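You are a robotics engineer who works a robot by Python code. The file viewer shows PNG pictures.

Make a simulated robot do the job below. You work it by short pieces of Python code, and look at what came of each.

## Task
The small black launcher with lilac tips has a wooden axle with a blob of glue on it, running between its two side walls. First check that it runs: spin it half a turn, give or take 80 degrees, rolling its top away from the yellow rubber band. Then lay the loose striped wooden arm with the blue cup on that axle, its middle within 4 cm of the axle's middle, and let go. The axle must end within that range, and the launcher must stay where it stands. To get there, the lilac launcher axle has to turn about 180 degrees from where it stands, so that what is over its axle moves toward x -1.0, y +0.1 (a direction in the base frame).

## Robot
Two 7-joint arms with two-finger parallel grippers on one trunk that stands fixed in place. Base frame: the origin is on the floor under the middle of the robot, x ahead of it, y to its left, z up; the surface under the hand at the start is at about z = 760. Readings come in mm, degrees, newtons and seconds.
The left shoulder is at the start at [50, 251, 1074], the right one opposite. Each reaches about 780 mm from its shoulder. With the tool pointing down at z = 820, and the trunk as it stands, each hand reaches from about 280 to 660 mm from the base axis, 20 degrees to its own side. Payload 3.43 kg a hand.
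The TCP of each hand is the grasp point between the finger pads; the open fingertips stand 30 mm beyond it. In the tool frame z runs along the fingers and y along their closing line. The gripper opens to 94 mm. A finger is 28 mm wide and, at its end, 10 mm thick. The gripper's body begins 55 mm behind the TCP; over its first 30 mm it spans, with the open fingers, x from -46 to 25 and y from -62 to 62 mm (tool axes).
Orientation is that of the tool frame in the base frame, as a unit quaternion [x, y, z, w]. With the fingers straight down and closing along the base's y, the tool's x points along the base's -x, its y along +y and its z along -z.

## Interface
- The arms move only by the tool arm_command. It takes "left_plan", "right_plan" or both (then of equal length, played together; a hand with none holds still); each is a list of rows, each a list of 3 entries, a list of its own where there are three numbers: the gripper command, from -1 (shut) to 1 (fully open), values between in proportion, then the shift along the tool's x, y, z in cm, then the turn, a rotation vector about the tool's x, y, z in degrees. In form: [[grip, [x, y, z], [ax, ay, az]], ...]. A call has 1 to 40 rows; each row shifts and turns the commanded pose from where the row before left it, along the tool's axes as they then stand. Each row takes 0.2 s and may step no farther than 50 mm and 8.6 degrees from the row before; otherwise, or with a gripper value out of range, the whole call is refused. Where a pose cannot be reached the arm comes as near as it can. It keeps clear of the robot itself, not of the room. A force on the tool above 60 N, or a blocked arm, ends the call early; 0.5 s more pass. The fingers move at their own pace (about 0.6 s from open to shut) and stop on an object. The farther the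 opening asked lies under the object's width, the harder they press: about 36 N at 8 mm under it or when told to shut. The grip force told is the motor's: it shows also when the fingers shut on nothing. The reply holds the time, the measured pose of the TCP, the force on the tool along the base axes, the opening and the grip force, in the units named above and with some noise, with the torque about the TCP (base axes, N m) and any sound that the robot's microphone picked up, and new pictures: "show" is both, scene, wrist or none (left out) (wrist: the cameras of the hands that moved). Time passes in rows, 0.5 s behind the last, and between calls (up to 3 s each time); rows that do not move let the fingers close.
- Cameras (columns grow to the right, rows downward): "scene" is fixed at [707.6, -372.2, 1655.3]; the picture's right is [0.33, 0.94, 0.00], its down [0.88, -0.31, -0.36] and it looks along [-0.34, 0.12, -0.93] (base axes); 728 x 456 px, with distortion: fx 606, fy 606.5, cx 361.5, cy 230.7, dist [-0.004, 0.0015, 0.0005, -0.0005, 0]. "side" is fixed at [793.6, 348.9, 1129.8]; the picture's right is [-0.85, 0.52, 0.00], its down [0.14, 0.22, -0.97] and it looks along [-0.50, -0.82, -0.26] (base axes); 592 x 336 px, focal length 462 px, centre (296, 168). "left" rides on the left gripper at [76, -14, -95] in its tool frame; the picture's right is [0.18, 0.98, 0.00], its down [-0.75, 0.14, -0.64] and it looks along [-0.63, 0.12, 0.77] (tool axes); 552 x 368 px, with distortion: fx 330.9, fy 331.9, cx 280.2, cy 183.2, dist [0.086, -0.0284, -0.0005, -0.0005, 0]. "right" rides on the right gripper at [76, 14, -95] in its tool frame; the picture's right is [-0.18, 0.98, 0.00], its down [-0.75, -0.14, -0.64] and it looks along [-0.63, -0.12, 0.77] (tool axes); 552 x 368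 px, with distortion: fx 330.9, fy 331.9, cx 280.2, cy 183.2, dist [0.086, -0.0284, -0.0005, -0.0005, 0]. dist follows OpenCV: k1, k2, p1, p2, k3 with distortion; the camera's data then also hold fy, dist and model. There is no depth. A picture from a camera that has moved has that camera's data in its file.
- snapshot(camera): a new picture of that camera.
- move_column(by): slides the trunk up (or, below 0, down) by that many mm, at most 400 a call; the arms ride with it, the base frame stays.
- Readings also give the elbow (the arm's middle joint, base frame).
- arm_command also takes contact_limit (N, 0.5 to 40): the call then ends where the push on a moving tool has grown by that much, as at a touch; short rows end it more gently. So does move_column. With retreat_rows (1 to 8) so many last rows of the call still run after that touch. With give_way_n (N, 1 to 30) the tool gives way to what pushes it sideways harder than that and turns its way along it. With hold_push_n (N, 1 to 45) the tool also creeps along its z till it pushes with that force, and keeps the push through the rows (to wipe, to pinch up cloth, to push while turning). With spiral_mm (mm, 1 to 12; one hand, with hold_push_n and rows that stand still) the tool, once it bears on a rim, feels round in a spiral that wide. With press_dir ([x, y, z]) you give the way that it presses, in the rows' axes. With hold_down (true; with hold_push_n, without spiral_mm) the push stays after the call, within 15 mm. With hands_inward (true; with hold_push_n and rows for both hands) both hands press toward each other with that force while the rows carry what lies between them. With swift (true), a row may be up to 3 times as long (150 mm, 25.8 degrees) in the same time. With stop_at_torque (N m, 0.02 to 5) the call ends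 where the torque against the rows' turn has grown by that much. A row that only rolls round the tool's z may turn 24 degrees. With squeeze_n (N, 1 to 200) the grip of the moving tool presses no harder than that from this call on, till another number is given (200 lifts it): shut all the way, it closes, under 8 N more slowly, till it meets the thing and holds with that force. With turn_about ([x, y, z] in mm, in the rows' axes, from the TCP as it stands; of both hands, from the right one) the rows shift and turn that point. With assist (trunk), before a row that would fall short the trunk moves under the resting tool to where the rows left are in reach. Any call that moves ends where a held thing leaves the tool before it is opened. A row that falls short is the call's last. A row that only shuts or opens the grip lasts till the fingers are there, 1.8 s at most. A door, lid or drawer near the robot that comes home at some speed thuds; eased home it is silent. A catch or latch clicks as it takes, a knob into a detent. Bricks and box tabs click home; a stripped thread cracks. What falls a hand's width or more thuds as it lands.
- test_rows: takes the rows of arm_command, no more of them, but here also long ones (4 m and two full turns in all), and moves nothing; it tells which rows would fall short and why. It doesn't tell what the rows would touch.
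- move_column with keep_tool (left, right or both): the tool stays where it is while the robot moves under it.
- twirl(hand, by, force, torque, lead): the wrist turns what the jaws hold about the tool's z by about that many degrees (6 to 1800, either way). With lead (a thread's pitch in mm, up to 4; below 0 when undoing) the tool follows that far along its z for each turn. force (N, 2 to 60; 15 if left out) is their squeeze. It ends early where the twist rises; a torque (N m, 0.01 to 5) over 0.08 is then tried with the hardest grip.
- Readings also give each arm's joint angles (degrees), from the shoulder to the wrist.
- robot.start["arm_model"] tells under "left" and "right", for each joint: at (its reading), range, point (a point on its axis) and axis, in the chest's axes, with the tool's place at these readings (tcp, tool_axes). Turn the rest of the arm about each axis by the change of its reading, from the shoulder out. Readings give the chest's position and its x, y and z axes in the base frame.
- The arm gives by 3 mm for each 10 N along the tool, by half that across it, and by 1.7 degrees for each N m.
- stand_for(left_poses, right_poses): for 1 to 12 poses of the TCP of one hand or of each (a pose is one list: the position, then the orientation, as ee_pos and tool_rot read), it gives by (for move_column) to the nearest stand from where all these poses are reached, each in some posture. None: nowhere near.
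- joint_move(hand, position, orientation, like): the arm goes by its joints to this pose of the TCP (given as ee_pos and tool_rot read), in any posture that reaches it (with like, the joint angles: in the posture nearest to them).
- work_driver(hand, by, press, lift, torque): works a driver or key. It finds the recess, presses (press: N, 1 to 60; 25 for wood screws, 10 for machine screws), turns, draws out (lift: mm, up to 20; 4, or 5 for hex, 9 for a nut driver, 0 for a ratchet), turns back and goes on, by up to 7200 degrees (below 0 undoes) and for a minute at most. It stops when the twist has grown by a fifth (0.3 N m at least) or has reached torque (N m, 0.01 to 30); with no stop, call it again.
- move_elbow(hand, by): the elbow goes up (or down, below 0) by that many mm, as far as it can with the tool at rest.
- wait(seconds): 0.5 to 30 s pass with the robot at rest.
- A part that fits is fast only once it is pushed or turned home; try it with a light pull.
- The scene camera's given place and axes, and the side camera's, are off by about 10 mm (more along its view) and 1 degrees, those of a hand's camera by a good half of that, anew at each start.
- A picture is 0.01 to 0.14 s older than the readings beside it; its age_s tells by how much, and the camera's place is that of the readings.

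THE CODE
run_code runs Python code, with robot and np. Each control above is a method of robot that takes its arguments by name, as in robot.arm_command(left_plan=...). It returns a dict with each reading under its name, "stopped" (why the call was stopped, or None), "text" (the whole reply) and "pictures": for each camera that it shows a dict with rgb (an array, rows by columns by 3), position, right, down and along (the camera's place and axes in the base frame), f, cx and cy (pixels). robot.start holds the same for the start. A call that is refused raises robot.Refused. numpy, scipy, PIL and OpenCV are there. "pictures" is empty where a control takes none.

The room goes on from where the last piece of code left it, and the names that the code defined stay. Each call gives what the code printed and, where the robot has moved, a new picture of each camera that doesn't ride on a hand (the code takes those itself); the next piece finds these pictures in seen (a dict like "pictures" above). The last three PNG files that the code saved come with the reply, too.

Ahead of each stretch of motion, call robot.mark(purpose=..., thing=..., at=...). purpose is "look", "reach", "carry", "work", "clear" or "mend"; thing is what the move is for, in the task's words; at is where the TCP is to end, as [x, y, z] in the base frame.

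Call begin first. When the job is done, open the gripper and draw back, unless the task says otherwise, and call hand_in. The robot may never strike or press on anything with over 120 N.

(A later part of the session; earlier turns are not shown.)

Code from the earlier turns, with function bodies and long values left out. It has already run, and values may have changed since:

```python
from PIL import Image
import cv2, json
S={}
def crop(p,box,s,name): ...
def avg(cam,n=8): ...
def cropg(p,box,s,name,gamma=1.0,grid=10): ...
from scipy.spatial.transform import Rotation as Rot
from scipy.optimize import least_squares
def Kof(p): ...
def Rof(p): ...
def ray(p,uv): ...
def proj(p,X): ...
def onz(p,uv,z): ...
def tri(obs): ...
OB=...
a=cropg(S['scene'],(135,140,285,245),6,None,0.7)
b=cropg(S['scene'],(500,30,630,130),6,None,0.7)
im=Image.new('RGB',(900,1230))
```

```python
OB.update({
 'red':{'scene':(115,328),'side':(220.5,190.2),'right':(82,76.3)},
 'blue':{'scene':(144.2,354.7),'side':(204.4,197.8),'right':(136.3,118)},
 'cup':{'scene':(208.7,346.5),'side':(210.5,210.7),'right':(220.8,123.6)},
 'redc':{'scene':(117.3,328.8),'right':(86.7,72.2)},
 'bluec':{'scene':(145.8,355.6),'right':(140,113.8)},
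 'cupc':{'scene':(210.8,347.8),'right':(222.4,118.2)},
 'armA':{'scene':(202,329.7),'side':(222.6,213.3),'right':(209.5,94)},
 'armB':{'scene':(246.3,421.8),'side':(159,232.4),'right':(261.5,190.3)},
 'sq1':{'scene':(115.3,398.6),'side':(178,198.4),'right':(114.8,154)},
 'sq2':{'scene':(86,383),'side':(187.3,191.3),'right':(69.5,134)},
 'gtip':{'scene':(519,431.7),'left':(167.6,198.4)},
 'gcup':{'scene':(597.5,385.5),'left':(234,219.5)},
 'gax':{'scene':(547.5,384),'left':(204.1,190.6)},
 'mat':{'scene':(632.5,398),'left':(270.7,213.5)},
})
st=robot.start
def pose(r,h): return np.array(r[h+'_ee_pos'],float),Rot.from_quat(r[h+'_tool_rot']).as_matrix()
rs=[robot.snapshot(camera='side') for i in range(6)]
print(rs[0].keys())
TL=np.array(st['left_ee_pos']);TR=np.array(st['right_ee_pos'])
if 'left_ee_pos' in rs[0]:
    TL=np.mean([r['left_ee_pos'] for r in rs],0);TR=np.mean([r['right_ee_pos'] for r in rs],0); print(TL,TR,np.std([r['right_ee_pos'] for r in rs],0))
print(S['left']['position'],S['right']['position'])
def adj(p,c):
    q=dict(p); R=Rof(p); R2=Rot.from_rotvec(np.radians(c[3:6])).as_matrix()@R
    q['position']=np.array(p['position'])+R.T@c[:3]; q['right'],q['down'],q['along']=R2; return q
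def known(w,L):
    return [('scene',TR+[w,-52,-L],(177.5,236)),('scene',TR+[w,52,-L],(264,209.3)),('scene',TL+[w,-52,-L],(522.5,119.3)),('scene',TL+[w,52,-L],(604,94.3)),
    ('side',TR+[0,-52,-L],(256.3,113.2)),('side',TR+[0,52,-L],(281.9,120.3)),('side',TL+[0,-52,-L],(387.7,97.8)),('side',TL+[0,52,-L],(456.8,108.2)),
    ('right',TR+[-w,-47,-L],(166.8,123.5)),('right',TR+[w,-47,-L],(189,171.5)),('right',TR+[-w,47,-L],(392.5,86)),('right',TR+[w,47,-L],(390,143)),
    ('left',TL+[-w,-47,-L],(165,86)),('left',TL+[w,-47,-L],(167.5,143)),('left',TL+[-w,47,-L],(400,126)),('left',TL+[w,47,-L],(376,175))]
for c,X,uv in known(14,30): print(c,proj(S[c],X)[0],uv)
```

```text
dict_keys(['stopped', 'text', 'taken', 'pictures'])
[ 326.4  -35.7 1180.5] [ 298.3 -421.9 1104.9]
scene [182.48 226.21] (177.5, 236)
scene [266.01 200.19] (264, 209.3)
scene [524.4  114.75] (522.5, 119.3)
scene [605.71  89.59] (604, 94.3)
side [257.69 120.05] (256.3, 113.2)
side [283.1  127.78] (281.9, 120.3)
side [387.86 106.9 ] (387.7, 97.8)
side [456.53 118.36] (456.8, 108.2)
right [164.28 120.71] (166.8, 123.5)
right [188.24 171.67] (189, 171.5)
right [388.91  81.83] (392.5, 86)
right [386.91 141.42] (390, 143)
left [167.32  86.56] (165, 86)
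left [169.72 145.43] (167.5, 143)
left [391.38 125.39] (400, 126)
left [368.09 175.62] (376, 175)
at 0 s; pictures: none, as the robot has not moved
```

```python
TL=S['left']['position']-np.array([-76,-14,95]); TR=S['right']['position']-np.array([-76,14,95]); print(TL,TR)
TL=np.array([403,-21.8,1085.]);TR=np.array([374.5,-436.6,1008.5])
cams=['scene','side','left','right']; keys=list(OB)
X0=np.array([tri([(S[c],uv) for c,uv in OB[k].items()])[0] for k in keys])
def res(v):
    C={c:adj(S[c],v[6*i:6*i+6]) for i,c in enumerate(cams)}; w,L,zt=v[24:27]; P=dict(zip(keys,v[27:].reshape(-1,3)))
    r=[]
    for k in keys:
        for c,uv in OB[k].items(): r+=list((proj(C[c],P[k])[0]-uv)/0.5)
    for c,X,uv in known(w,L): r+=list((proj(C[c],X)[0]-uv)/(1.0 if c in('scene','side') else 2.5))
    for i,c in enumerate(cams):
        s=[7,7,12,.7,.7,.7] if i<2 else [3.5,3.5,5,.4,.4,.4]
        r+=list(v[6*i:6*i+6]/s)
    r+=[(w-14)/1,(L-30)/1,(zt-760)/4]
    for k,dz in [('wallLfb',0),('wallLrb',0),('armA',2),('armB',2),('mat',4),('sq1',4),('sq2',4),('redc',1.5),('bluec',1.5)]: r.append((P[k][2]-zt-dz)/1.5)
    r+=[(P['axL'][2]-P['axR'][2])/.5,(P['tipL'][2]-P['tipR'][2])/.5,(P['blob'][2]-P['axL'][2])/2]
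    return np.array(r)
sol=least_squares(res,np.r_[np.zeros(24),14,30,760,X0.ravel()],loss='soft_l1')
v=sol.x; print(v[:24].reshape(4,6),v[24:27],np.sqrt(np.mean(sol.fun**2)))
P=dict(zip(keys,v[27:].reshape(-1,3))); COR={c:v[6*i:6*i+6] for i,c in enumerate(cams)}; C={c:adj(S[c],COR[c]) for c in cams}
for k in keys: print(k,P[k],np.array([proj(C[c],P[k])[0]-uv for c,uv in OB[k].items()]).ravel())
for c,X,uv in known(*v[24:26]): print(c,proj(C[c],X)[0]-uv)
```

```text
[ 402.4  -21.7 1085.5] [ 374.3 -435.9 1009.9]
[[-0.35 -1.71  7.75 -0.66 -0.21 -0.52]
 [-0.47  0.9  -1.38  0.86 -0.08 -0.48]
 [-0.5  -0.72  3.68  0.2   0.08 -0.36]
 [-0.75  0.58 -0.43 -0.13 -0.12  0.4 ]] [ 13.44  29.85 759.73] 0.40830576612481584
axL [ 591.61 -303.26  787.93] [ 0.23  0.07 -0.1   0.04 -0.1  -0.21]
axR [ 580.68 -396.64  787.91] [-0.21  0.06  0.2  -0.01]
tipL [ 661.02 -317.87  769.68] [ 0.22  0.36  0.2  -0.33 -0.12 -0.    0.09 -0.13]
tipR [ 655.56 -393.92  769.83] [-0.    0.27  0.14  0.04  0.02 -0.23]
bandL [ 650.6  -316.83  770.18] [ 0.2   0.16 -0.16 -0.15 -0.07 -0.59  0.1   0.03]
bandR [ 643.99 -392.74  770.08] [ 0.11 -0.1  -0.23 -0.11 -0.08 -0.13]
crossL [ 640.64 -317.04  770.  ] [-0.23 -0.19  0.32  0.29  0.1   0.33 -0.15  0.24]
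crossR [ 633.6  -391.62  769.92] [-0.11 -0.02 -0.07  0.02  0.1  -0.02]
blob [ 584.36 -347.86  787.39] [ 0.11 -0.12 -0.12  0.08]
wallLfb [ 626.39 -313.49  760.13] [ 0.03  0.12 -0.05  0.02]
wallLrb [ 562.95 -306.07  760.43] [-0.09  0.07  0.02 -0.09]
red [ 399.76 -645.81  771.34] [-0.05 -0.2  -0.18  0.15  0.01  0.04]
blue [ 452.28 -614.09  771.45] [-0.32 -0.25 -0.05  0.26  0.15  0.11]
cup [ 472.99 -523.07  774.22] [-0.2  -0.13  0.    0.19  0.1   0.1 ]
redc [ 399.41 -645.44  761.49] [ 0.36  0.15 -0.2  -0.03]
bluec [ 452.4  -613.83  761.39] [ 0.58  0.09 -0.34 -0.  ]
cupc [ 472.85 -522.8   761.96] [-0.18  0.02  0.14 -0.02]
armA [ 442.59 -528.5   760.98] [-0.09  0.23  0.6  -0.24  0.08  0.05]
armB [ 589.6  -501.92  760.96] [-0.18 -0.23 -0.38 -0.07  0.18  0.01]
sq1 [ 497.88 -667.11  763.55] [ 0.35  0.02 -0.08 -0.04 -0.26  0.02]
sq2 [ 462.61 -702.65  764.35] [-0.09  0.16  0.15 -0.04  0.09 -0.11]
gtip [ 730.03 -150.56  771.21] [-0.33 -0.02  0.3   0.23]
gcup [710.64 -38.4  818.78] [-0.26  0.03  0.26  0.18]
gax [685.77 -90.51 788.74] [-0.01 -0.    0.    0.  ]
mat [743.34  23.03 763.22] [ 0.03 -0.08 -0.08  0.1 ]
scene [0.96 0.1 ]
scene [-1.07 -0.31]
scene [0.45 0.07]
scene [ 0.44 -0.89]
side [ 0.29 -0.57]
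side [ 0.19 -0.2 ]
side [ 0.08 -0.11]
side [-0.21  0.17]
right [ 0.51 -0.61]
right [0.59 0.21]
right [-1.3   0.07]
right [-1.34 -0.14]
left [0.85 0.07]
left [1.33 1.63]
left [-2.3  -1.39]
left [-1.89 -0.47]
at 0 s; pictures: none, as the robot has not moved
```

```python
O=(P['axL']+P['axR'])/2; a_=P['axL']-P['axR']; a_[2]=0; a_/=np.linalg.norm(a_); u_=np.cross(a_,[0,0,1]); Z=np.array([0,0,1.])
LF=np.array([u_,a_,Z]); print(O,u_,a_,np.degrees(np.arctan2(u_[1],u_[0])))
loc=lambda X:LF@(np.array(X)-O)
for k in ['axL','tipL','tipR','bandL','bandR','crossL','crossR','blob','wallLfb','wallLrb']: print(k,loc(P[k]))
def onplane(p,uv,X,n):
    o,d=ray(p,uv); return o+d*((X-o)@n)/(d@n)
print('axle inner',loc(onz(C['scene'],(324,384.7),788)),loc(onz(C['scene'],(371,373.6),788)))
for uv in [(206.3,249.8),(202,248.3),(178,254.7),(168,266),(168.7,279),(208.5,270.3)]: print('wall',loc(onplane(C['side'],uv,O+a_*41,a_)))
for uv in [(187.5,255.7),(197.8,255.7),(196.5,264),(188.5,266.3),(185.3,262.3)]: print('cap',loc(onplane(C['side'],uv,O+a_*46,a_)))
def Rdown(yaw,pitch=0):
    return (Rot.from_euler('z',yaw,degrees=True)*Rot.from_euler('y',pitch,degrees=True)*Rot.from_quat([0,1,0,0])).as_matrix()
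def rows_from(poses,p0,R0):
    rows=[];p=np.array(p0,float);R=R0
    for g,q,Q in poses:
        rows.append([float(g),list(map(float,R.T@(q-p)/10)),list(map(float,np.degrees(Rot.from_matrix(R.T@Q).as_rotvec())))]); p=np.array(q,float);R=Q
    return rows
def bez(pts,s):
    pts=[np.array(x,float) for x in pts]
    while len(pts)>1: pts=[a*(1-s)+b*s for a,b in zip(pts[:-1],pts[1:])]
    return pts[0]
def path(pts,R0,R1,g0,g1,n,rv=None):
    rv=Rot.from_matrix(R0.T@R1).as_rotvec() if rv is None else rv; out=[]
    for i in range(1,n+1):
        t=i/n; s=t*t*(3-2*t)
        out.append((g0+(g1-g0)*min(1,t*1.5),bez(pts,s),R0@Rot.from_rotvec(rv*s).as_matrix()))
    return out
yawL=np.degrees(np.arctan2(u_[1],u_[0]))
p0=TR.copy();R0=Rdown(0)
hov=O+u_*3-a_*19+Z*(2+30+28)
rows=rows_from(path([p0,hov+[-20,-10,110],hov],R0,Rdown(yawL),1,-1,14),p0,R0)
print(hov,robot.test_rows(right_plan=rows+[[-1,[0,0,3],[0,0,0]]])['text'])
```

```text
[ 586.15 -349.95  787.92] [ 0.99 -0.12  0.  ] [0.12 0.99 0.  ] -6.675043654295959
axL [ 0.   47.01  0.01]
tipL [ 70.64  40.56 -18.23]
tipR [ 74.05 -35.6  -18.09]
bandL [ 60.16  40.38 -17.74]
bandR [ 62.43 -35.78 -17.84]
crossL [ 50.3   39.02 -17.92]
crossR [ 51.98 -35.87 -18.  ]
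blob [-2.02  1.86 -0.52]
wallLfb [ 35.73  40.89 -27.79]
wallLrb [-28.14  40.89 -27.48]
axle inner [ -0.09 -33.25   0.08] [-0.17 33.78  0.08]
wall [-26.92  41.     9.76]
wall [-20.16  41.    13.84]
wall [18.23 41.   10.93]
wall [34.99 41.   -4.9 ]
wall [ 35.77  41.   -27.51]
wall [-28.26  41.   -27.33]
cap [ 4.56 46.    8.47]
cap [-11.58  46.     4.92]
cap [-8.55 46.   -9.03]
cap [  4.32  46.   -10.12]
cap [ 8.79 46.   -2.08]
[ 586.92 -369.17  847.92] every row is in reach
at 0 s; pictures: scene, side
```

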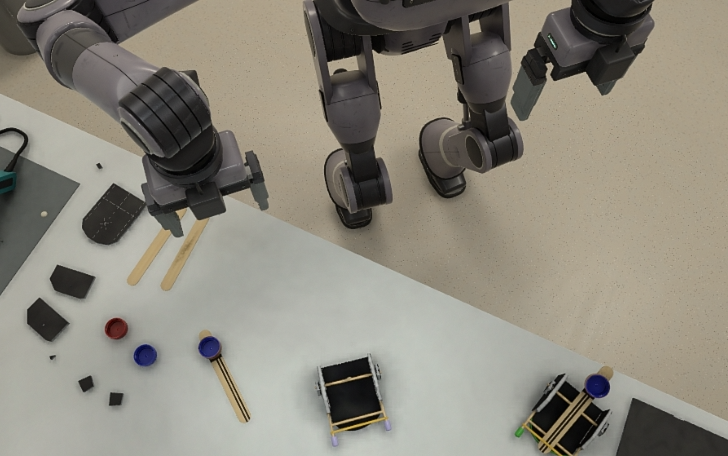

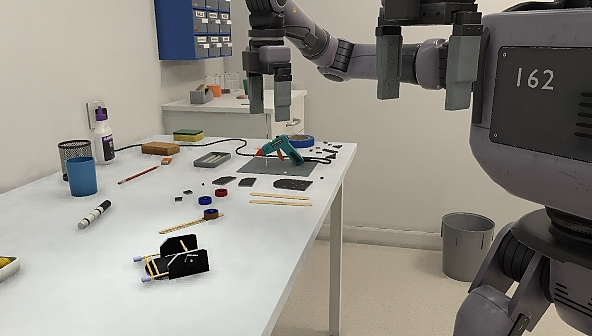

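```python
hov=O+u_*3-a_*18+Z*(2+30+24)
robot.mark(purpose='reach',thing='wooden axle of the lilac launcher',at=list(map(float,O+u_*3-a_*18+Z*32)))
CMD={'p':TR.copy(),'R':Rdown(0),'g':1}
def go(poses,**kw):
    rows=rows_from(poses,CMD['p'],CMD['R'])
    r=robot.arm_command(right_plan=rows,**kw)
    CMD['g'],CMD['p'],CMD['R']=poses[-1]; CMD['p']=np.array(CMD['p'],float)
    p,R=pose(r,'right')
    print('stopped',r['stopped'],'t',r['t'],'pos',p,'err',p-CMD['p'],'roterr',np.degrees(Rot.from_matrix(R@CMD['R'].T).as_rotvec()),'F',r['right_contact_force'],'w',r['right_gripper_width'],r['right_gripper_force'],'J',r['right_joint angles'])
    return r
r=go(path([CMD['p'],hov+[-20,-10,110],hov],CMD['R'],Rdown(yawL),1,-1,14))
print(r['text'])
H1=avg('right'); r1=r; S1=avg('side'); L1=avg('left')
cropg(H1,(0,0,552,368),2.2,'a.png',0.7,grid=50)
cropg(S1,(128,180,228,290),9,'b.png',0.6)
```

```text
stopped None t 3.2 pos [ 588.5 -369.1  846.1] err [ 1.46 -0.92  2.18] roterr [0.12 0.11 0.37] F [0.0, 0.5, -0.6] w 0.0 28.1 J [79.3, 34.8, -73.7, 47.4, -103.3, 91.6, -162.5]
t: 3.2
left_ee_pos: [403.7, -22.3, 1084.2]
left_tool_rot: [0.0, 1.0, 0.0, 0.0]
left_contact_force: [-1.0, -0.6, -1.3]
left_moment: [0.02, 0.05, -0.01]
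left_gripper_width: 94.0
left_gripper_force: 0.1
left_joint angles: [108.7, 1.4, -74.7, 74.9, -75.1, 109.4, -101.4]
left_elbow: [330.7, 241.0, 1172.6]
right_ee_pos: [588.5, -369.1, 846.1]
right_tool_rot: [0.055, 0.998, 0.001, -0.001]
right_contact_force: [0.0, 0.5, -0.6]
right_moment: [-0.02, 0.03, -0.01]
right_gripper_width: 0.0
right_gripper_force: 28.1
right_joint angles: [79.3, 34.8, -73.7, 47.4, -103.3, 91.6, -162.5]
right_elbow: [301.5, -403.2, 1034.0]
right joints allow a turn about the tool's z of: [340.0, -10.0]
trunk travel left (down, up): [-290.0, 142.0]
chest position: [0.4, 0.4, 1074.6]
chest axes: [[1.0, 0.0, 0.0], [0.0, 1.0, 0.0], [0.0, 0.0, 1.0]]
at 3 s; pictures: scene, side, a.png, b.png
```

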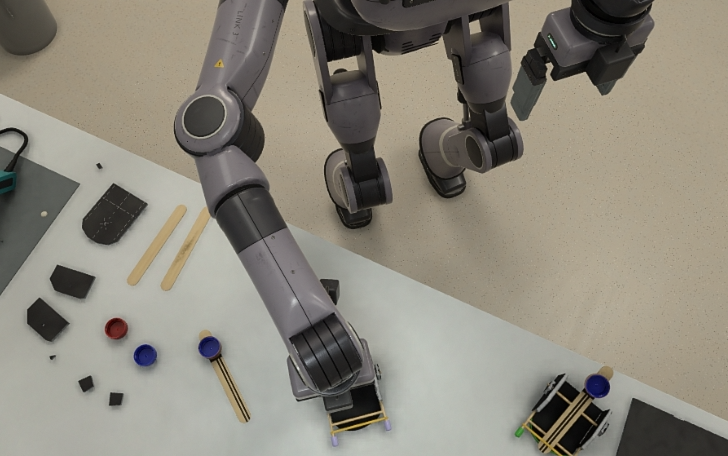

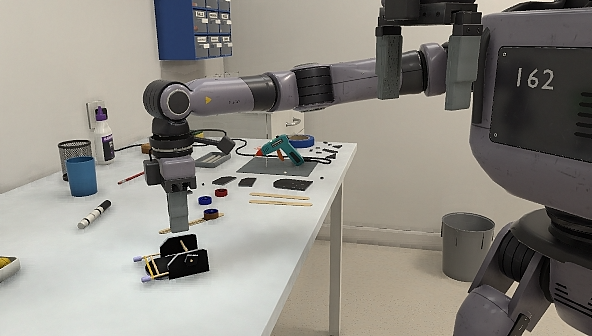

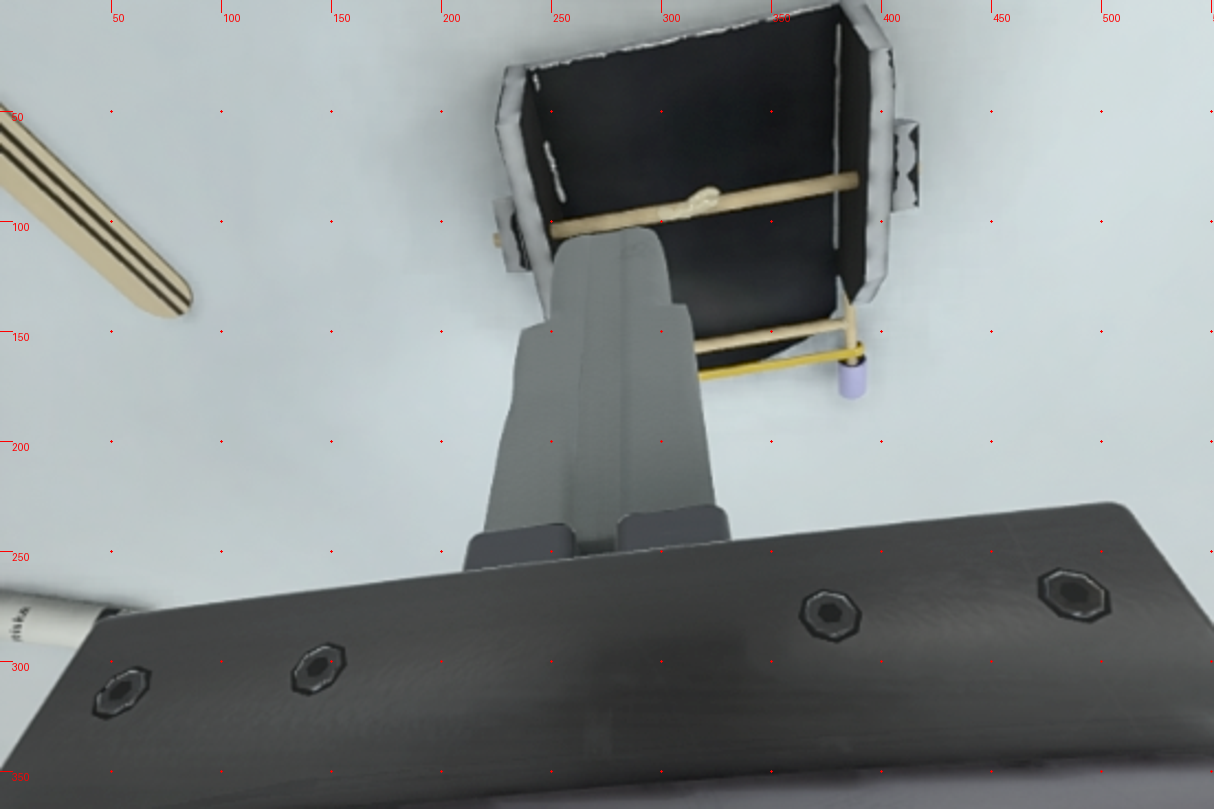

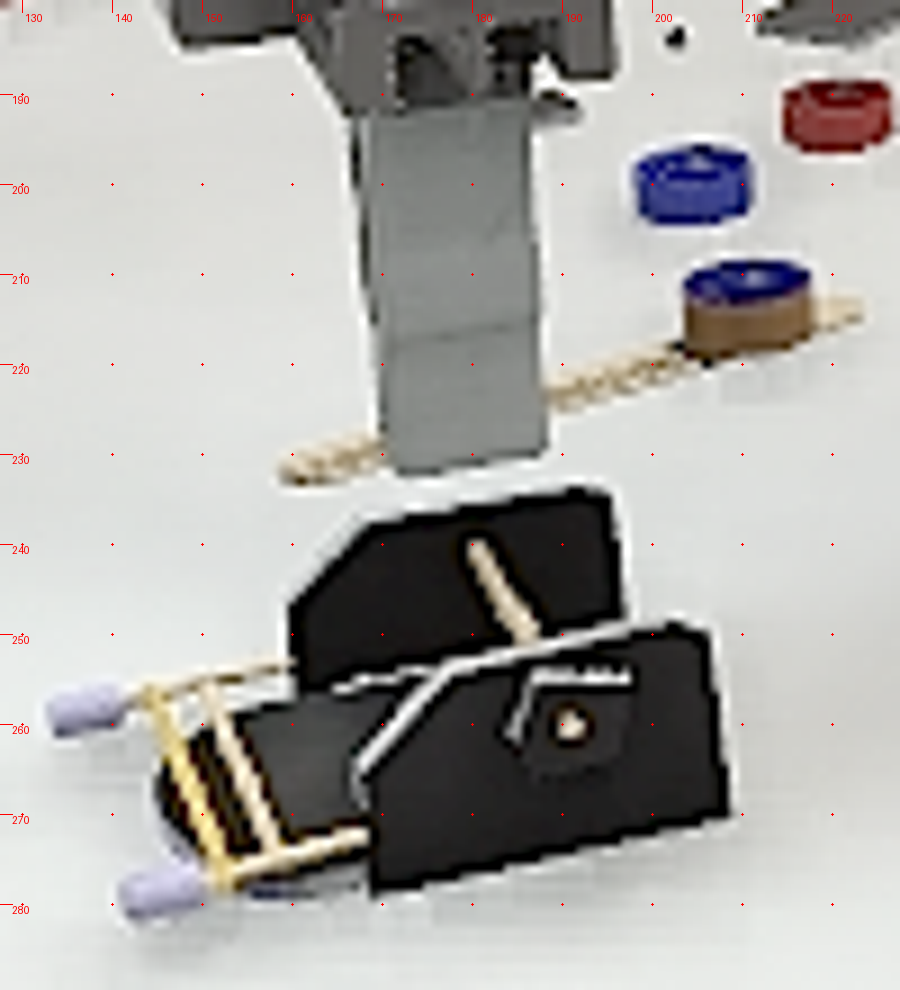

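```python
cropg(H1,(215,0,425,190),5.5,'a.png',0.6)
h=adj(H1,COR['right'])
print('cam raw->tcp',H1['position']-Rdown(yawL+.37)@np.array([76,14,-95]))
print('axle',loc(onz(h,(250,104),788)),loc(onz(h,(389,81),788)),'end',loc(onz(h,(223.5,108.5),788)))
print('blob',loc(onz(h,(299,97),789)),loc(onz(h,(326,88),789)))
print('tipL',loc(onz(h,(386.5,171),770)),'bandL',loc(onz(h,(386.5,159),770)),'cross',loc(onz(h,(386.5,146),770)))
print('TCP',loc(r1['right_ee_pos']))
print(proj(C['side'],np.array(r1['right_ee_pos'])+a_*8-Z*30))
g=H1['rgb'][...,0].astype(float)
for x in [270,285,340,355,370]:
    y0=int(104-(x-250)*23/139); col=g[y0-7:y0+7,x]; print(x,col.astype(int))
d=(O-h['position'])@h['along']; print('depth',d,'mm/px',d/331)
```

```text
cam raw->tcp [ 587.6  -366.26  847.8 ]
axle [  0.67 -32.14   0.08] [ 0.86 36.44  0.08] end [  0.84 -46.08   0.08]
blob [ 0.7  -7.09  1.08] [-1.58  6.46  1.08]
tipL [ 71.04  41.84 -17.92] bandL [ 61.23  41.55 -17.92] cross [ 51.21  41.24 -17.92]
TCP [  4.56 -18.75  58.18]
[[179.31 230.99]]
270 [ 12  11  10  10  14  54 105 120 129 130 120 105  54  40]
285 [ 13  13  13  10  35 119 134 143 151 153 145 136  58  81]
340 [  9   9   8  16  71 128 152 163 168 166 158 122  36   8]
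355 [  7   7   7   9  46 119 149 161 167 168 162 145  70  16]
370 [  8   8   7  16  66 104 127 136 142 142 134  77  19   9]
depth 165.01481915106288 mm/px 0.4985341968310057
at 3 s; pictures: a.png
```

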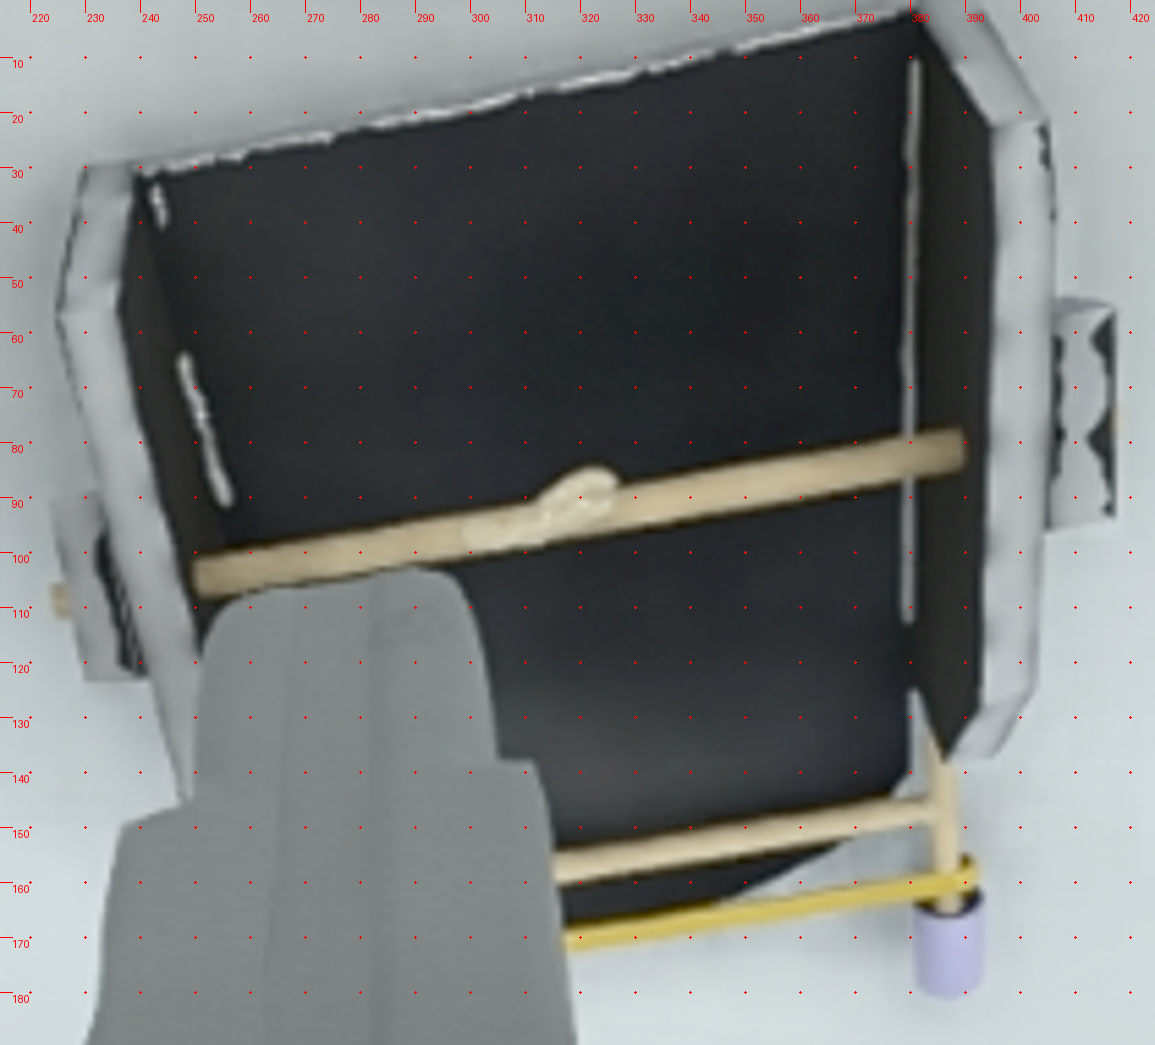

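```python
print(loc(onz(h,(277,106),816)))
p0=CMD['p'].copy(); dz=np.cumsum([3,5,5,4,3,1.5]+[0.6]*11)
poses=[(-1,p0-Z*d-(a_*1.0+u_*0.5)*min(1,d/15),CMD['R']) for d in dz]
r=go(poses,contact_limit=2.5); print(r['text']); print(loc(r['right_ee_pos']))
H2=avg('right'); S2=avg('side'); r2=r
cropg(H2,(180,20,460,220),4,'a.png',0.6)
cropg(S2,(128,200,228,290),10,'b.png',0.6)
```

```text
[ -9.76 -16.03  28.08]
stopped stopped in row 13 (right hand): the force on the tool changed by as much as was asked; the commanded pose now lies on the row's line, as far along as the tool got t 6.2 pos [ 585.7 -368.3  818.8] err [-0.72  0.81  2.98] roterr [0.01 0.11 0.37] F [0.4, 0.4, 1.3] w 0.0 28.0 J [76.9, 34.5, -74.1, 46.7, -103.6, 88.8, -162.7]
t: 6.2
left_ee_pos: [403.6, -22.3, 1084.2]
left_tool_rot: [0.0, 1.0, 0.0, 0.0]
left_contact_force: [0.6, 0.5, 0.2]
left_moment: [0.0, 0.01, 0.0]
left_gripper_width: 94.0
left_gripper_force: 0.0
left_joint angles: [108.7, 1.4, -74.7, 74.9, -75.1, 109.4, -101.4]
left_elbow: [330.7, 241.0, 1172.6]
right_ee_pos: [585.7, -368.3, 818.8]
right_tool_rot: [0.055, 0.998, 0.0, -0.001]
right_contact_force: [0.4, 0.4, 1.3]
right_moment: [0.02, -0.01, 0.0]
right_gripper_width: 0.0
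right_gripper_force: 28.0
right_joint angles: [76.9, 34.5, -74.1, 46.7, -103.6, 88.8, -162.7]
right_elbow: [298.8, -405.2, 1019.1]
right joints allow a turn about the tool's z of: [340.0, -10.0]
trunk travel left (down, up): [-290.0, 142.0]
chest position: [0.4, 0.4, 1074.6]
chest axes: [[1.0, 0.0, 0.0], [0.0, 1.0, 0.0], [0.0, 0.0, 1.0]]
stopped in row 13 (right hand): the force on the tool changed by as much as was asked; the commanded pose now lies on the row's line, as far along as the tool got
[  1.69 -18.28  30.88]
at 6 s; pictures: scene, side, a.png, b.png
```

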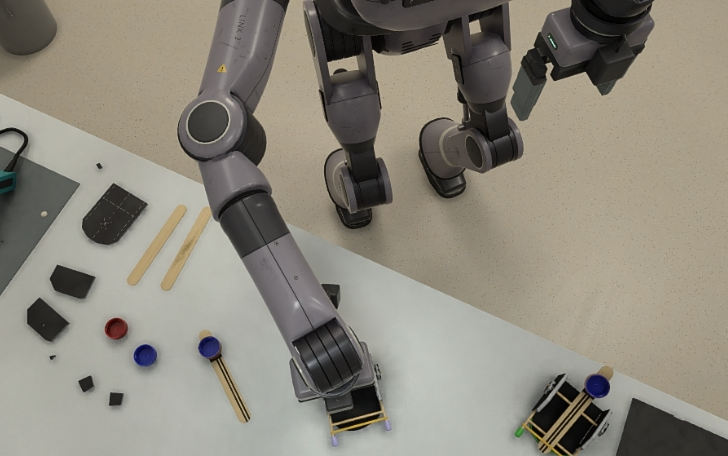

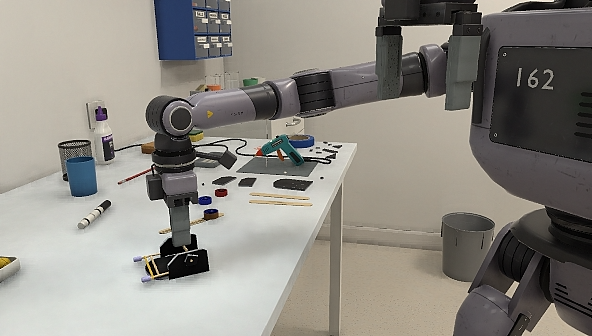

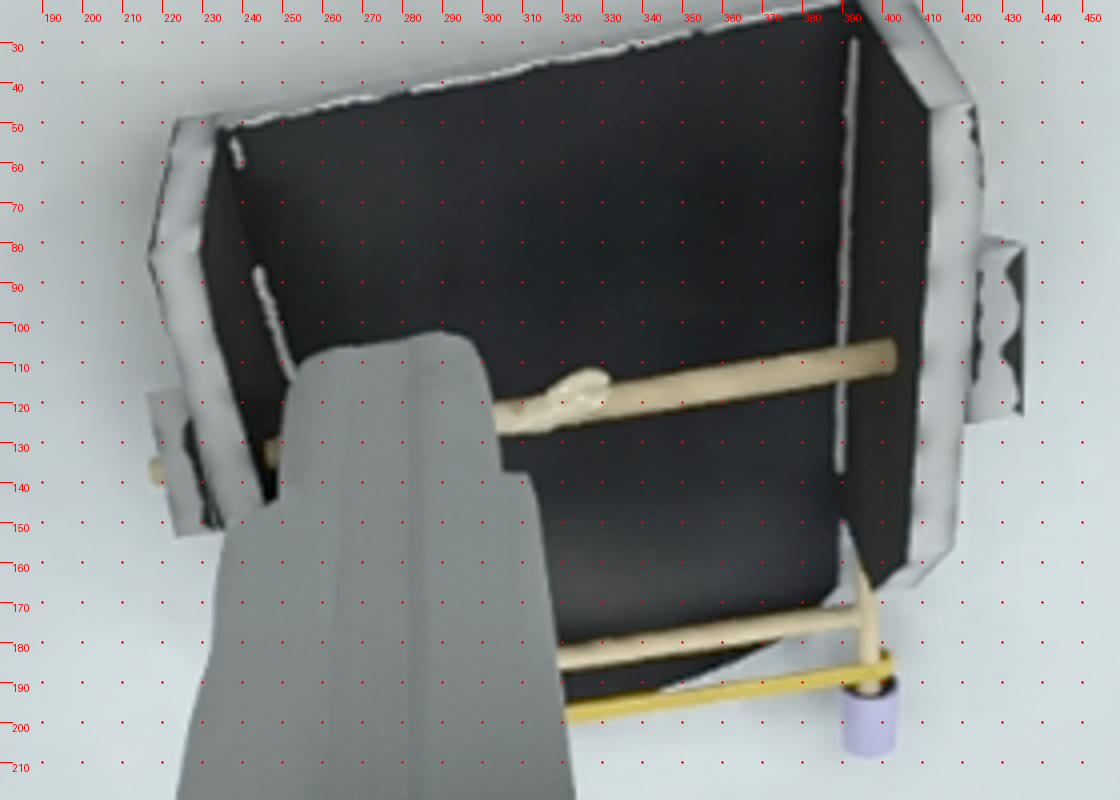

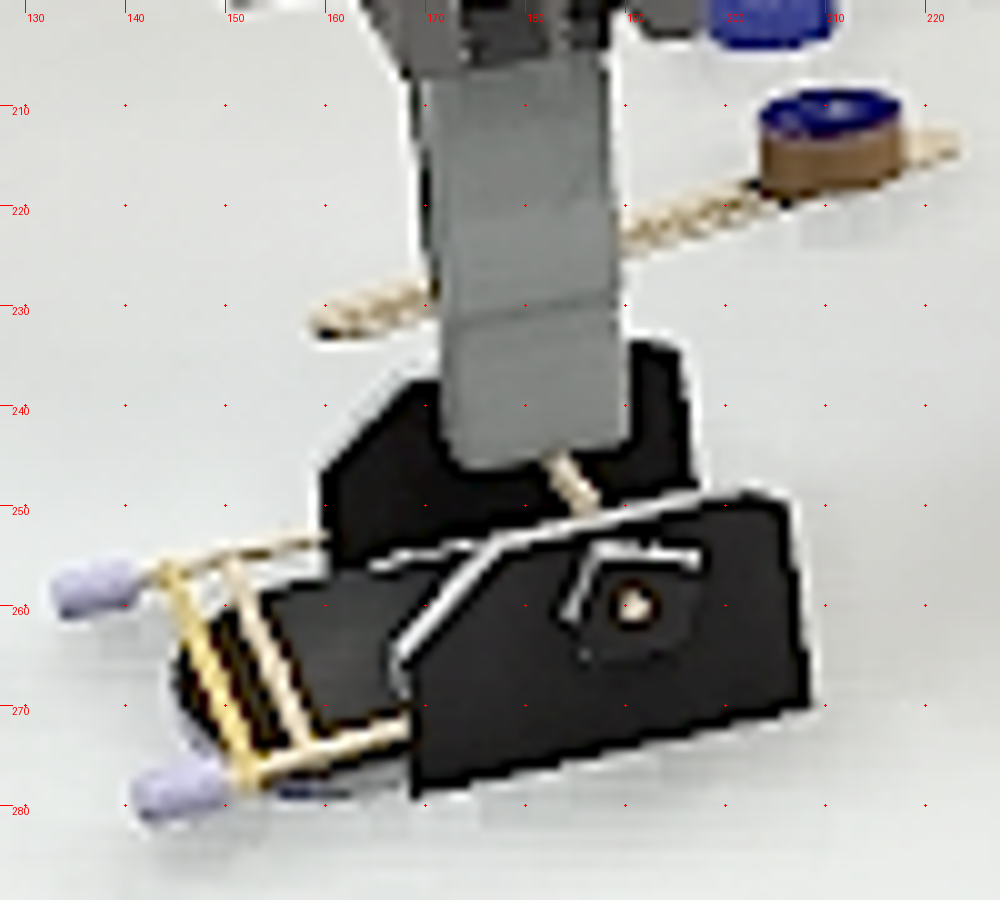

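```python
CMD['p'][2]=818.4
robot.mark(purpose='work',thing='wooden axle of the lilac launcher',at=list(map(float,CMD['p']-u_*5.7)))
p0=CMD['p'].copy()
r=go([(-1,p0-u_*d,CMD['R']) for d in np.arange(1,7)*0.5],hold_push_n=3); print(r['text'][-400:]); print(loc(r['right_ee_pos']))
H3=avg('right'); S3=avg('side'); L3=avg('left'); r3=r
cropg(H3,(180,20,460,220),4,'a.png',0.6)
def strip(ps,box,s,name,gam=0.45):
    ims=[cropg(p,box,s,None,gam) for p in ps]; im=Image.new('RGB',(sum(i.width for i in ims),ims[0].height))
    for k,i in enumerate(ims): im.paste(i,(k*i.width,0))
    im.save(name)
strip([S1,S2,S3],(178,246,210,274),14,'b.png')
```

```text
stopped None t 7.7 pos [ 583.2 -367.5  820. ] err [-0.24  1.26  1.6 ] roterr [-0.13 -0.22 -0.09] F [0.3, -0.1, 3.7] w 0.0 28.0 J [76.5, 35.4, -74.0, 48.5, -103.5, 88.6, -161.4]
: [0.05, -0.04, 0.04]
right_gripper_width: 0.0
right_gripper_force: 28.0
right_joint angles: [76.5, 35.4, -74.0, 48.5, -103.5, 88.6, -161.4]
right_elbow: [300.0, -406.8, 1020.7]
right joints allow a turn about the tool's z of: [340.0, -10.0]
trunk travel left (down, up): [-290.0, 142.0]
chest position: [0.2, 0.6, 1074.6]
chest axes: [[1.0, 0.0, 0.0003], [0.0, 1.0, -0.0003], [-0.0003, 0.0003, 1.0]]
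[ -0.89 -17.77  32.08]
at 9 s; pictures: scene, side, a.png, b.png
```

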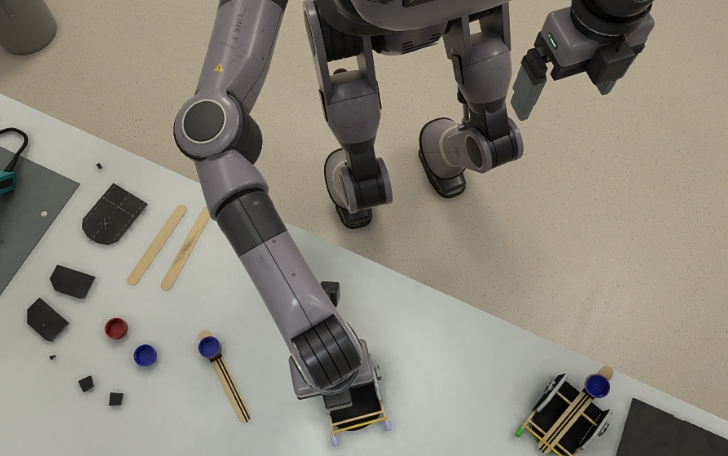

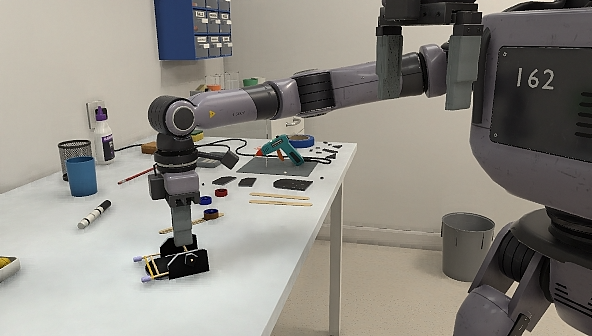

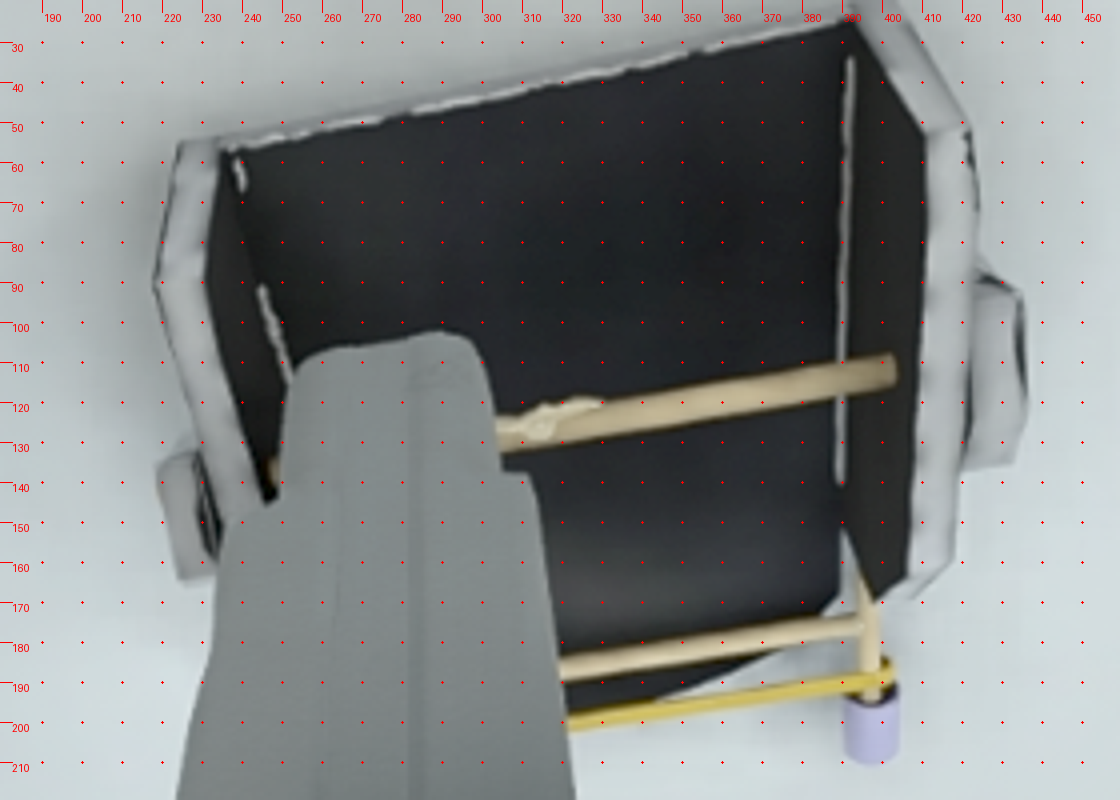

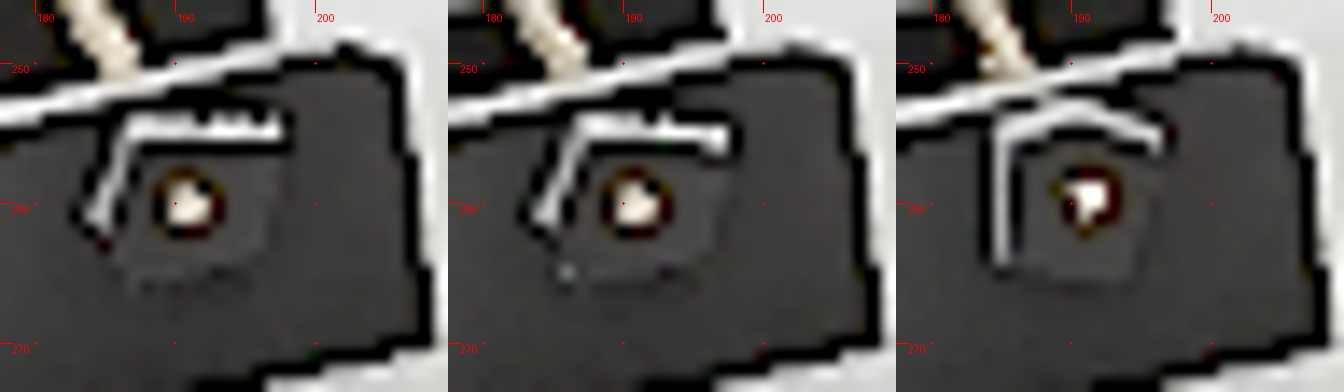

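```python
def capang(uvs):
    q=np.array([loc(onplane(C['side'],uv,O+a_*46,a_)) for uv in uvs]); return np.degrees(np.arctan2(q[:,2],q[:,0]))%360, np.hypot(q[:,0],q[:,2])
c0=capang([(187.5,255.7),(197.8,255.7),(196.5,264),(187.5,266.5),(185.3,262.3)]); print(c0)
c1=capang([(196.5,256.7),(194,265.8),(185.8,264.7),(185.7,256.2),(190.5,254.3)]); print(c1,(c1[0]-c0[0])%360)
p0=CMD['p'].copy()
r=go([(-1,p0-u_*d,CMD['R']) for d in np.arange(1,6)*0.5],hold_push_n=3); print(loc(r['right_ee_pos']))
H4=avg('right'); S4=avg('side'); L4=avg('left'); r4=r
cropg(H4,(180,20,460,220),4,'a.png',0.6)
strip([S1,S3,S4],(178,246,210,274),14,'b.png')
strip([L1,L3,L4],(10,90,50,135),11,'c.png')
```

```text
(array([ 61.72, 156.97, 226.54, 300.28, 346.69]), array([ 9.62, 12.58, 12.43, 11.71,  9.04]))
(array([158.81, 248.72, 322.48,  48.02,  91.63]), array([10.09, 12.08, 10.49, 11.07,  9.85])) [ 97.08  91.76  95.94 107.74 104.94]
stopped None t 9.9 pos [ 581.5 -368.4  819.5] err [0.54 0.07 1.1 ] roterr [-0.12 -0.11 -0.09] F [-0.1, 1.2, 2.6] w 0.0 28.2 J [76.3, 36.2, -74.0, 50.0, -103.4, 88.7, -160.8]
[ -2.47 -18.87  31.58]
at 10 s; pictures: scene, side, a.png, b.png, c.png
```

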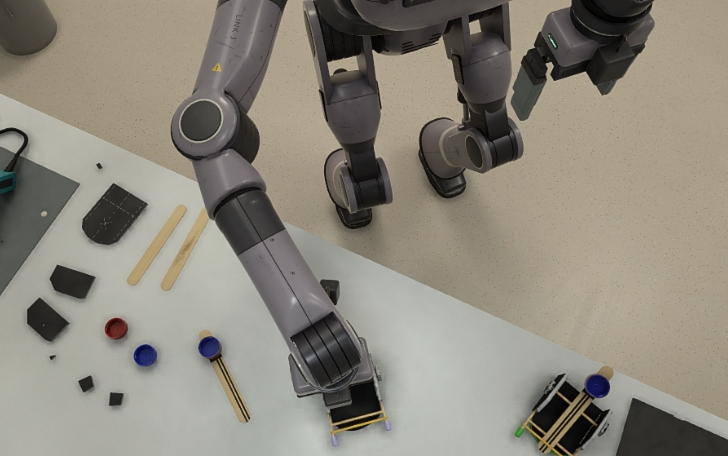

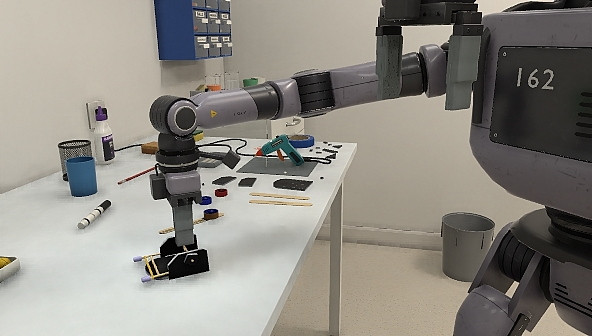

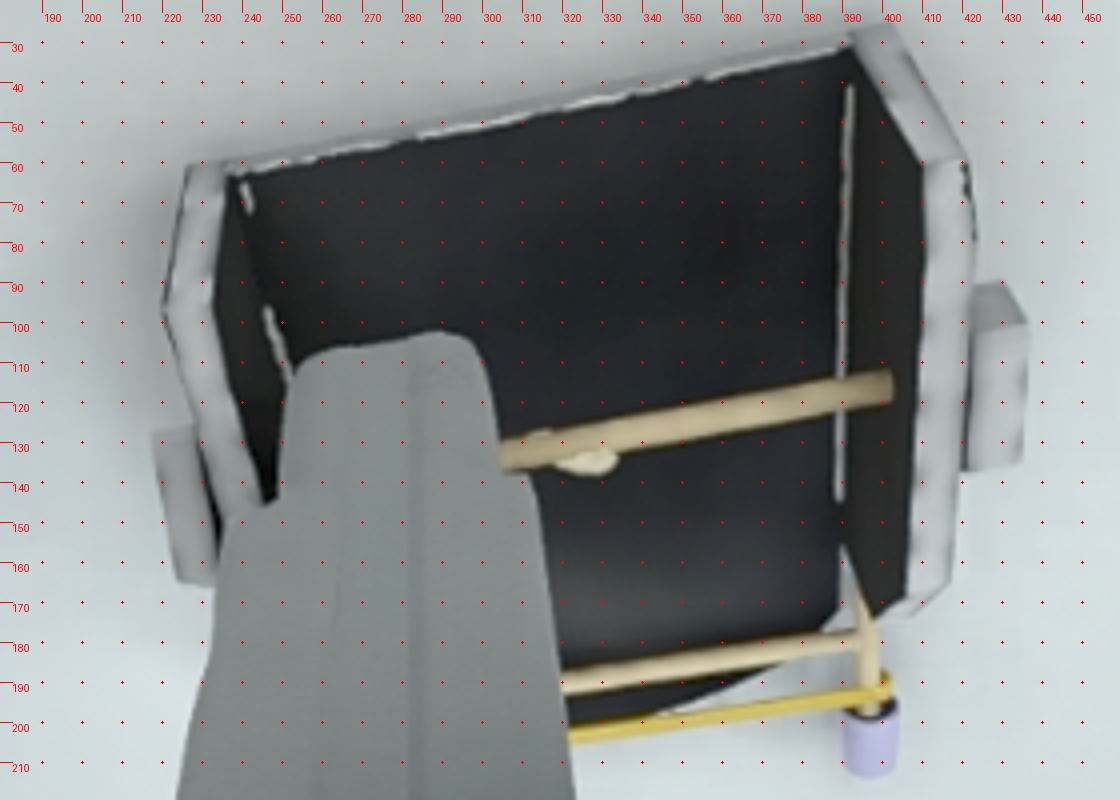

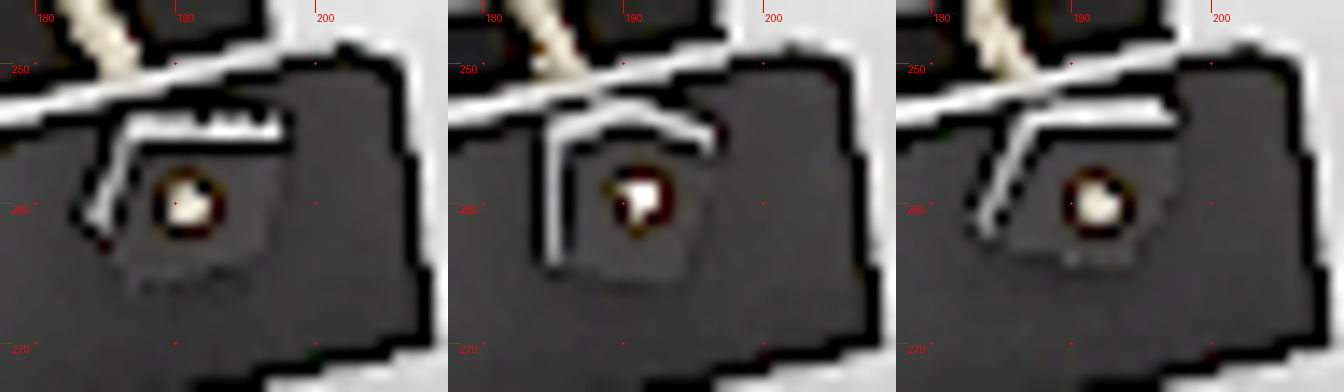

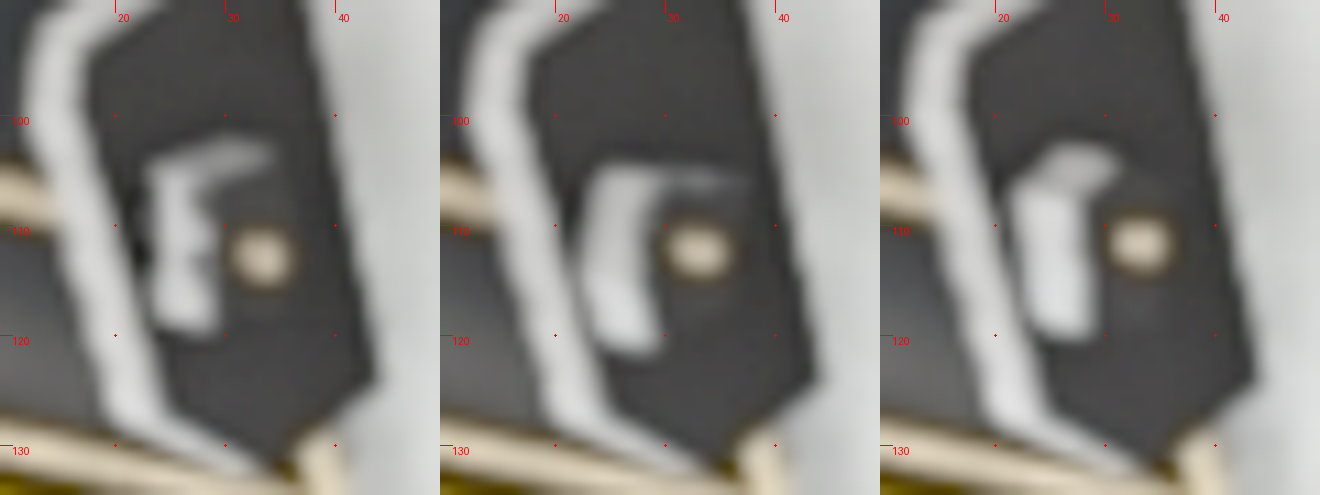

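```python
c2=capang([(194,264.6),(184.3,262.4),(187.5,254.9),(197.6,254.8),(197.3,260)]); print(c2,(c2[0]-c0[0])%360)
s_=P['armB']-P['armA']; s_[2]=0; print('len',np.linalg.norm(s_)); s_/=np.linalg.norm(s_); yawA=np.degrees(np.arctan2(s_[1],s_[0])); print(yawA,(P['cupc']-P['armA'])@s_)
cupB=np.array([*P['cupc'][:2],760.])   # underside of the stick below the cup's centre
RA0=np.array([s_,np.cross(Z,s_),Z]).T
def pickpose(t,cupB=cupB,yawA=yawA,clear=2.0):
    s=np.array([np.cos(np.radians(yawA)),np.sin(np.radians(yawA)),0])
    R=Rdown(yawA-180,-t)
    corner=cupB+s*5+Z*clear
    return corner-R@np.array([14,0,30]),R
def armplace(slope=19.5,dcup=50,gap=0,lat=1.0):
    c,s=np.cos(np.radians(slope)),np.sin(np.radians(slope))
    sx=-u_*c+Z*s; n=u_*s+Z*c
    return O+a_*lat+n*(1.8+gap)-sx*dcup,np.array([sx,np.cross(n,sx),n]).T
def trap(n,k=4):
    w=np.minimum(np.minimum(np.arange(1,n+1),np.arange(n,0,-1))/k,1); return np.cumsum(w)/w.sum()
for t in [22,25,28]:
    pp,Rp=pickpose(t); cb,RA=armplace(); Rq=RA@RA0.T@Rp; pq=cb+RA@RA0.T@(pp-cupB)
    sh=np.array([50,-251,1074.5])
    print(t,pp,Rp[:,2],np.linalg.norm(pp-Rp[:,2]*190-sh),pq,Rq[:,2],np.linalg.norm(pq-Rq[:,2]*190-sh))
t=25
pp,Rp=pickpose(t); cb,RA=armplace(); Rq=RA@RA0.T@Rp; pq=cb+RA@RA0.T@(pp-cupB)
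p0=CMD['p'].copy()
lift=[(-1,p0+Z*d,CMD['R']) for d in [1,3,8,16,26]]
hv=pp+Z*40
def swing(pts,y0,y1,t0,t1,g0,g1,n):
    return [(g0+(g1-g0)*np.clip((s-.1)*2,0,1),bez(pts,s),Rdown(y0+(y1-y0)*s,-(t0+(t1-t0)*s))) for s in trap(n,3)]
A=lift+swing([p0+Z*26,p0+Z*70,hv+Z*50,hv],yawL,yawA-180,0,t,-1,0.25,22)
print(robot.test_rows(right_plan=rows_from(A+[(0.25,pp,Rp)],CMD['p'],CMD['R']))['text'])
print(robot.stand_for(right_poses=[list(pp)+list(Rot.from_matrix(Rp).as_quat()),list(pq)+list(Rot.from_matrix(Rq).as_quat())])['text'])
print(robot.test_rows(right_plan=rows_from([(-1,p0+Z*50,CMD['R']),(-1,pq+Z*40,Rq),(-1,pq,Rq)],CMD['p'],CMD['R']))['text'])
```

```text
(array([243.71, 349.6 ,  65.62, 150.06, 192.88]), array([10.22, 10.53, 10.8 , 13.12, 10.56])) [181.99 192.63 199.08 209.78 206.19]
len 149.3853628231298
10.248719113347883 30.788992542262562
22 [ 476.06 -522.23  795.06] [-0.37 -0.07 -0.93] 568.887763607567 [ 642.25 -355.51  807.06] [ 0.04 -0.01 -1.  ] 598.1824952506973
25 [ 477.76 -521.92  795.11] [-0.42 -0.08 -0.91] 578.0794436664929 [ 640.64 -355.32  807.68] [ 0.1  -0.01 -1.  ] 586.7709019375009
28 [ 479.47 -521.61  795.06] [-0.46 -0.08 -0.88] 587.2870222770612 [ 639.   -355.13  808.22] [ 0.15 -0.02 -0.99] 575.4657924819353
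every row is in reach
by: None
right hand would fall short: row 3 (row 3: joint 7 at its end (1 is at the shoulder); short by 10.0 mm and 0.0 degrees; another posture of the arm reaches the last pose; with assist the robot looks for a place from which the rows are in reach)
at 10 s; pictures: scene, side
```

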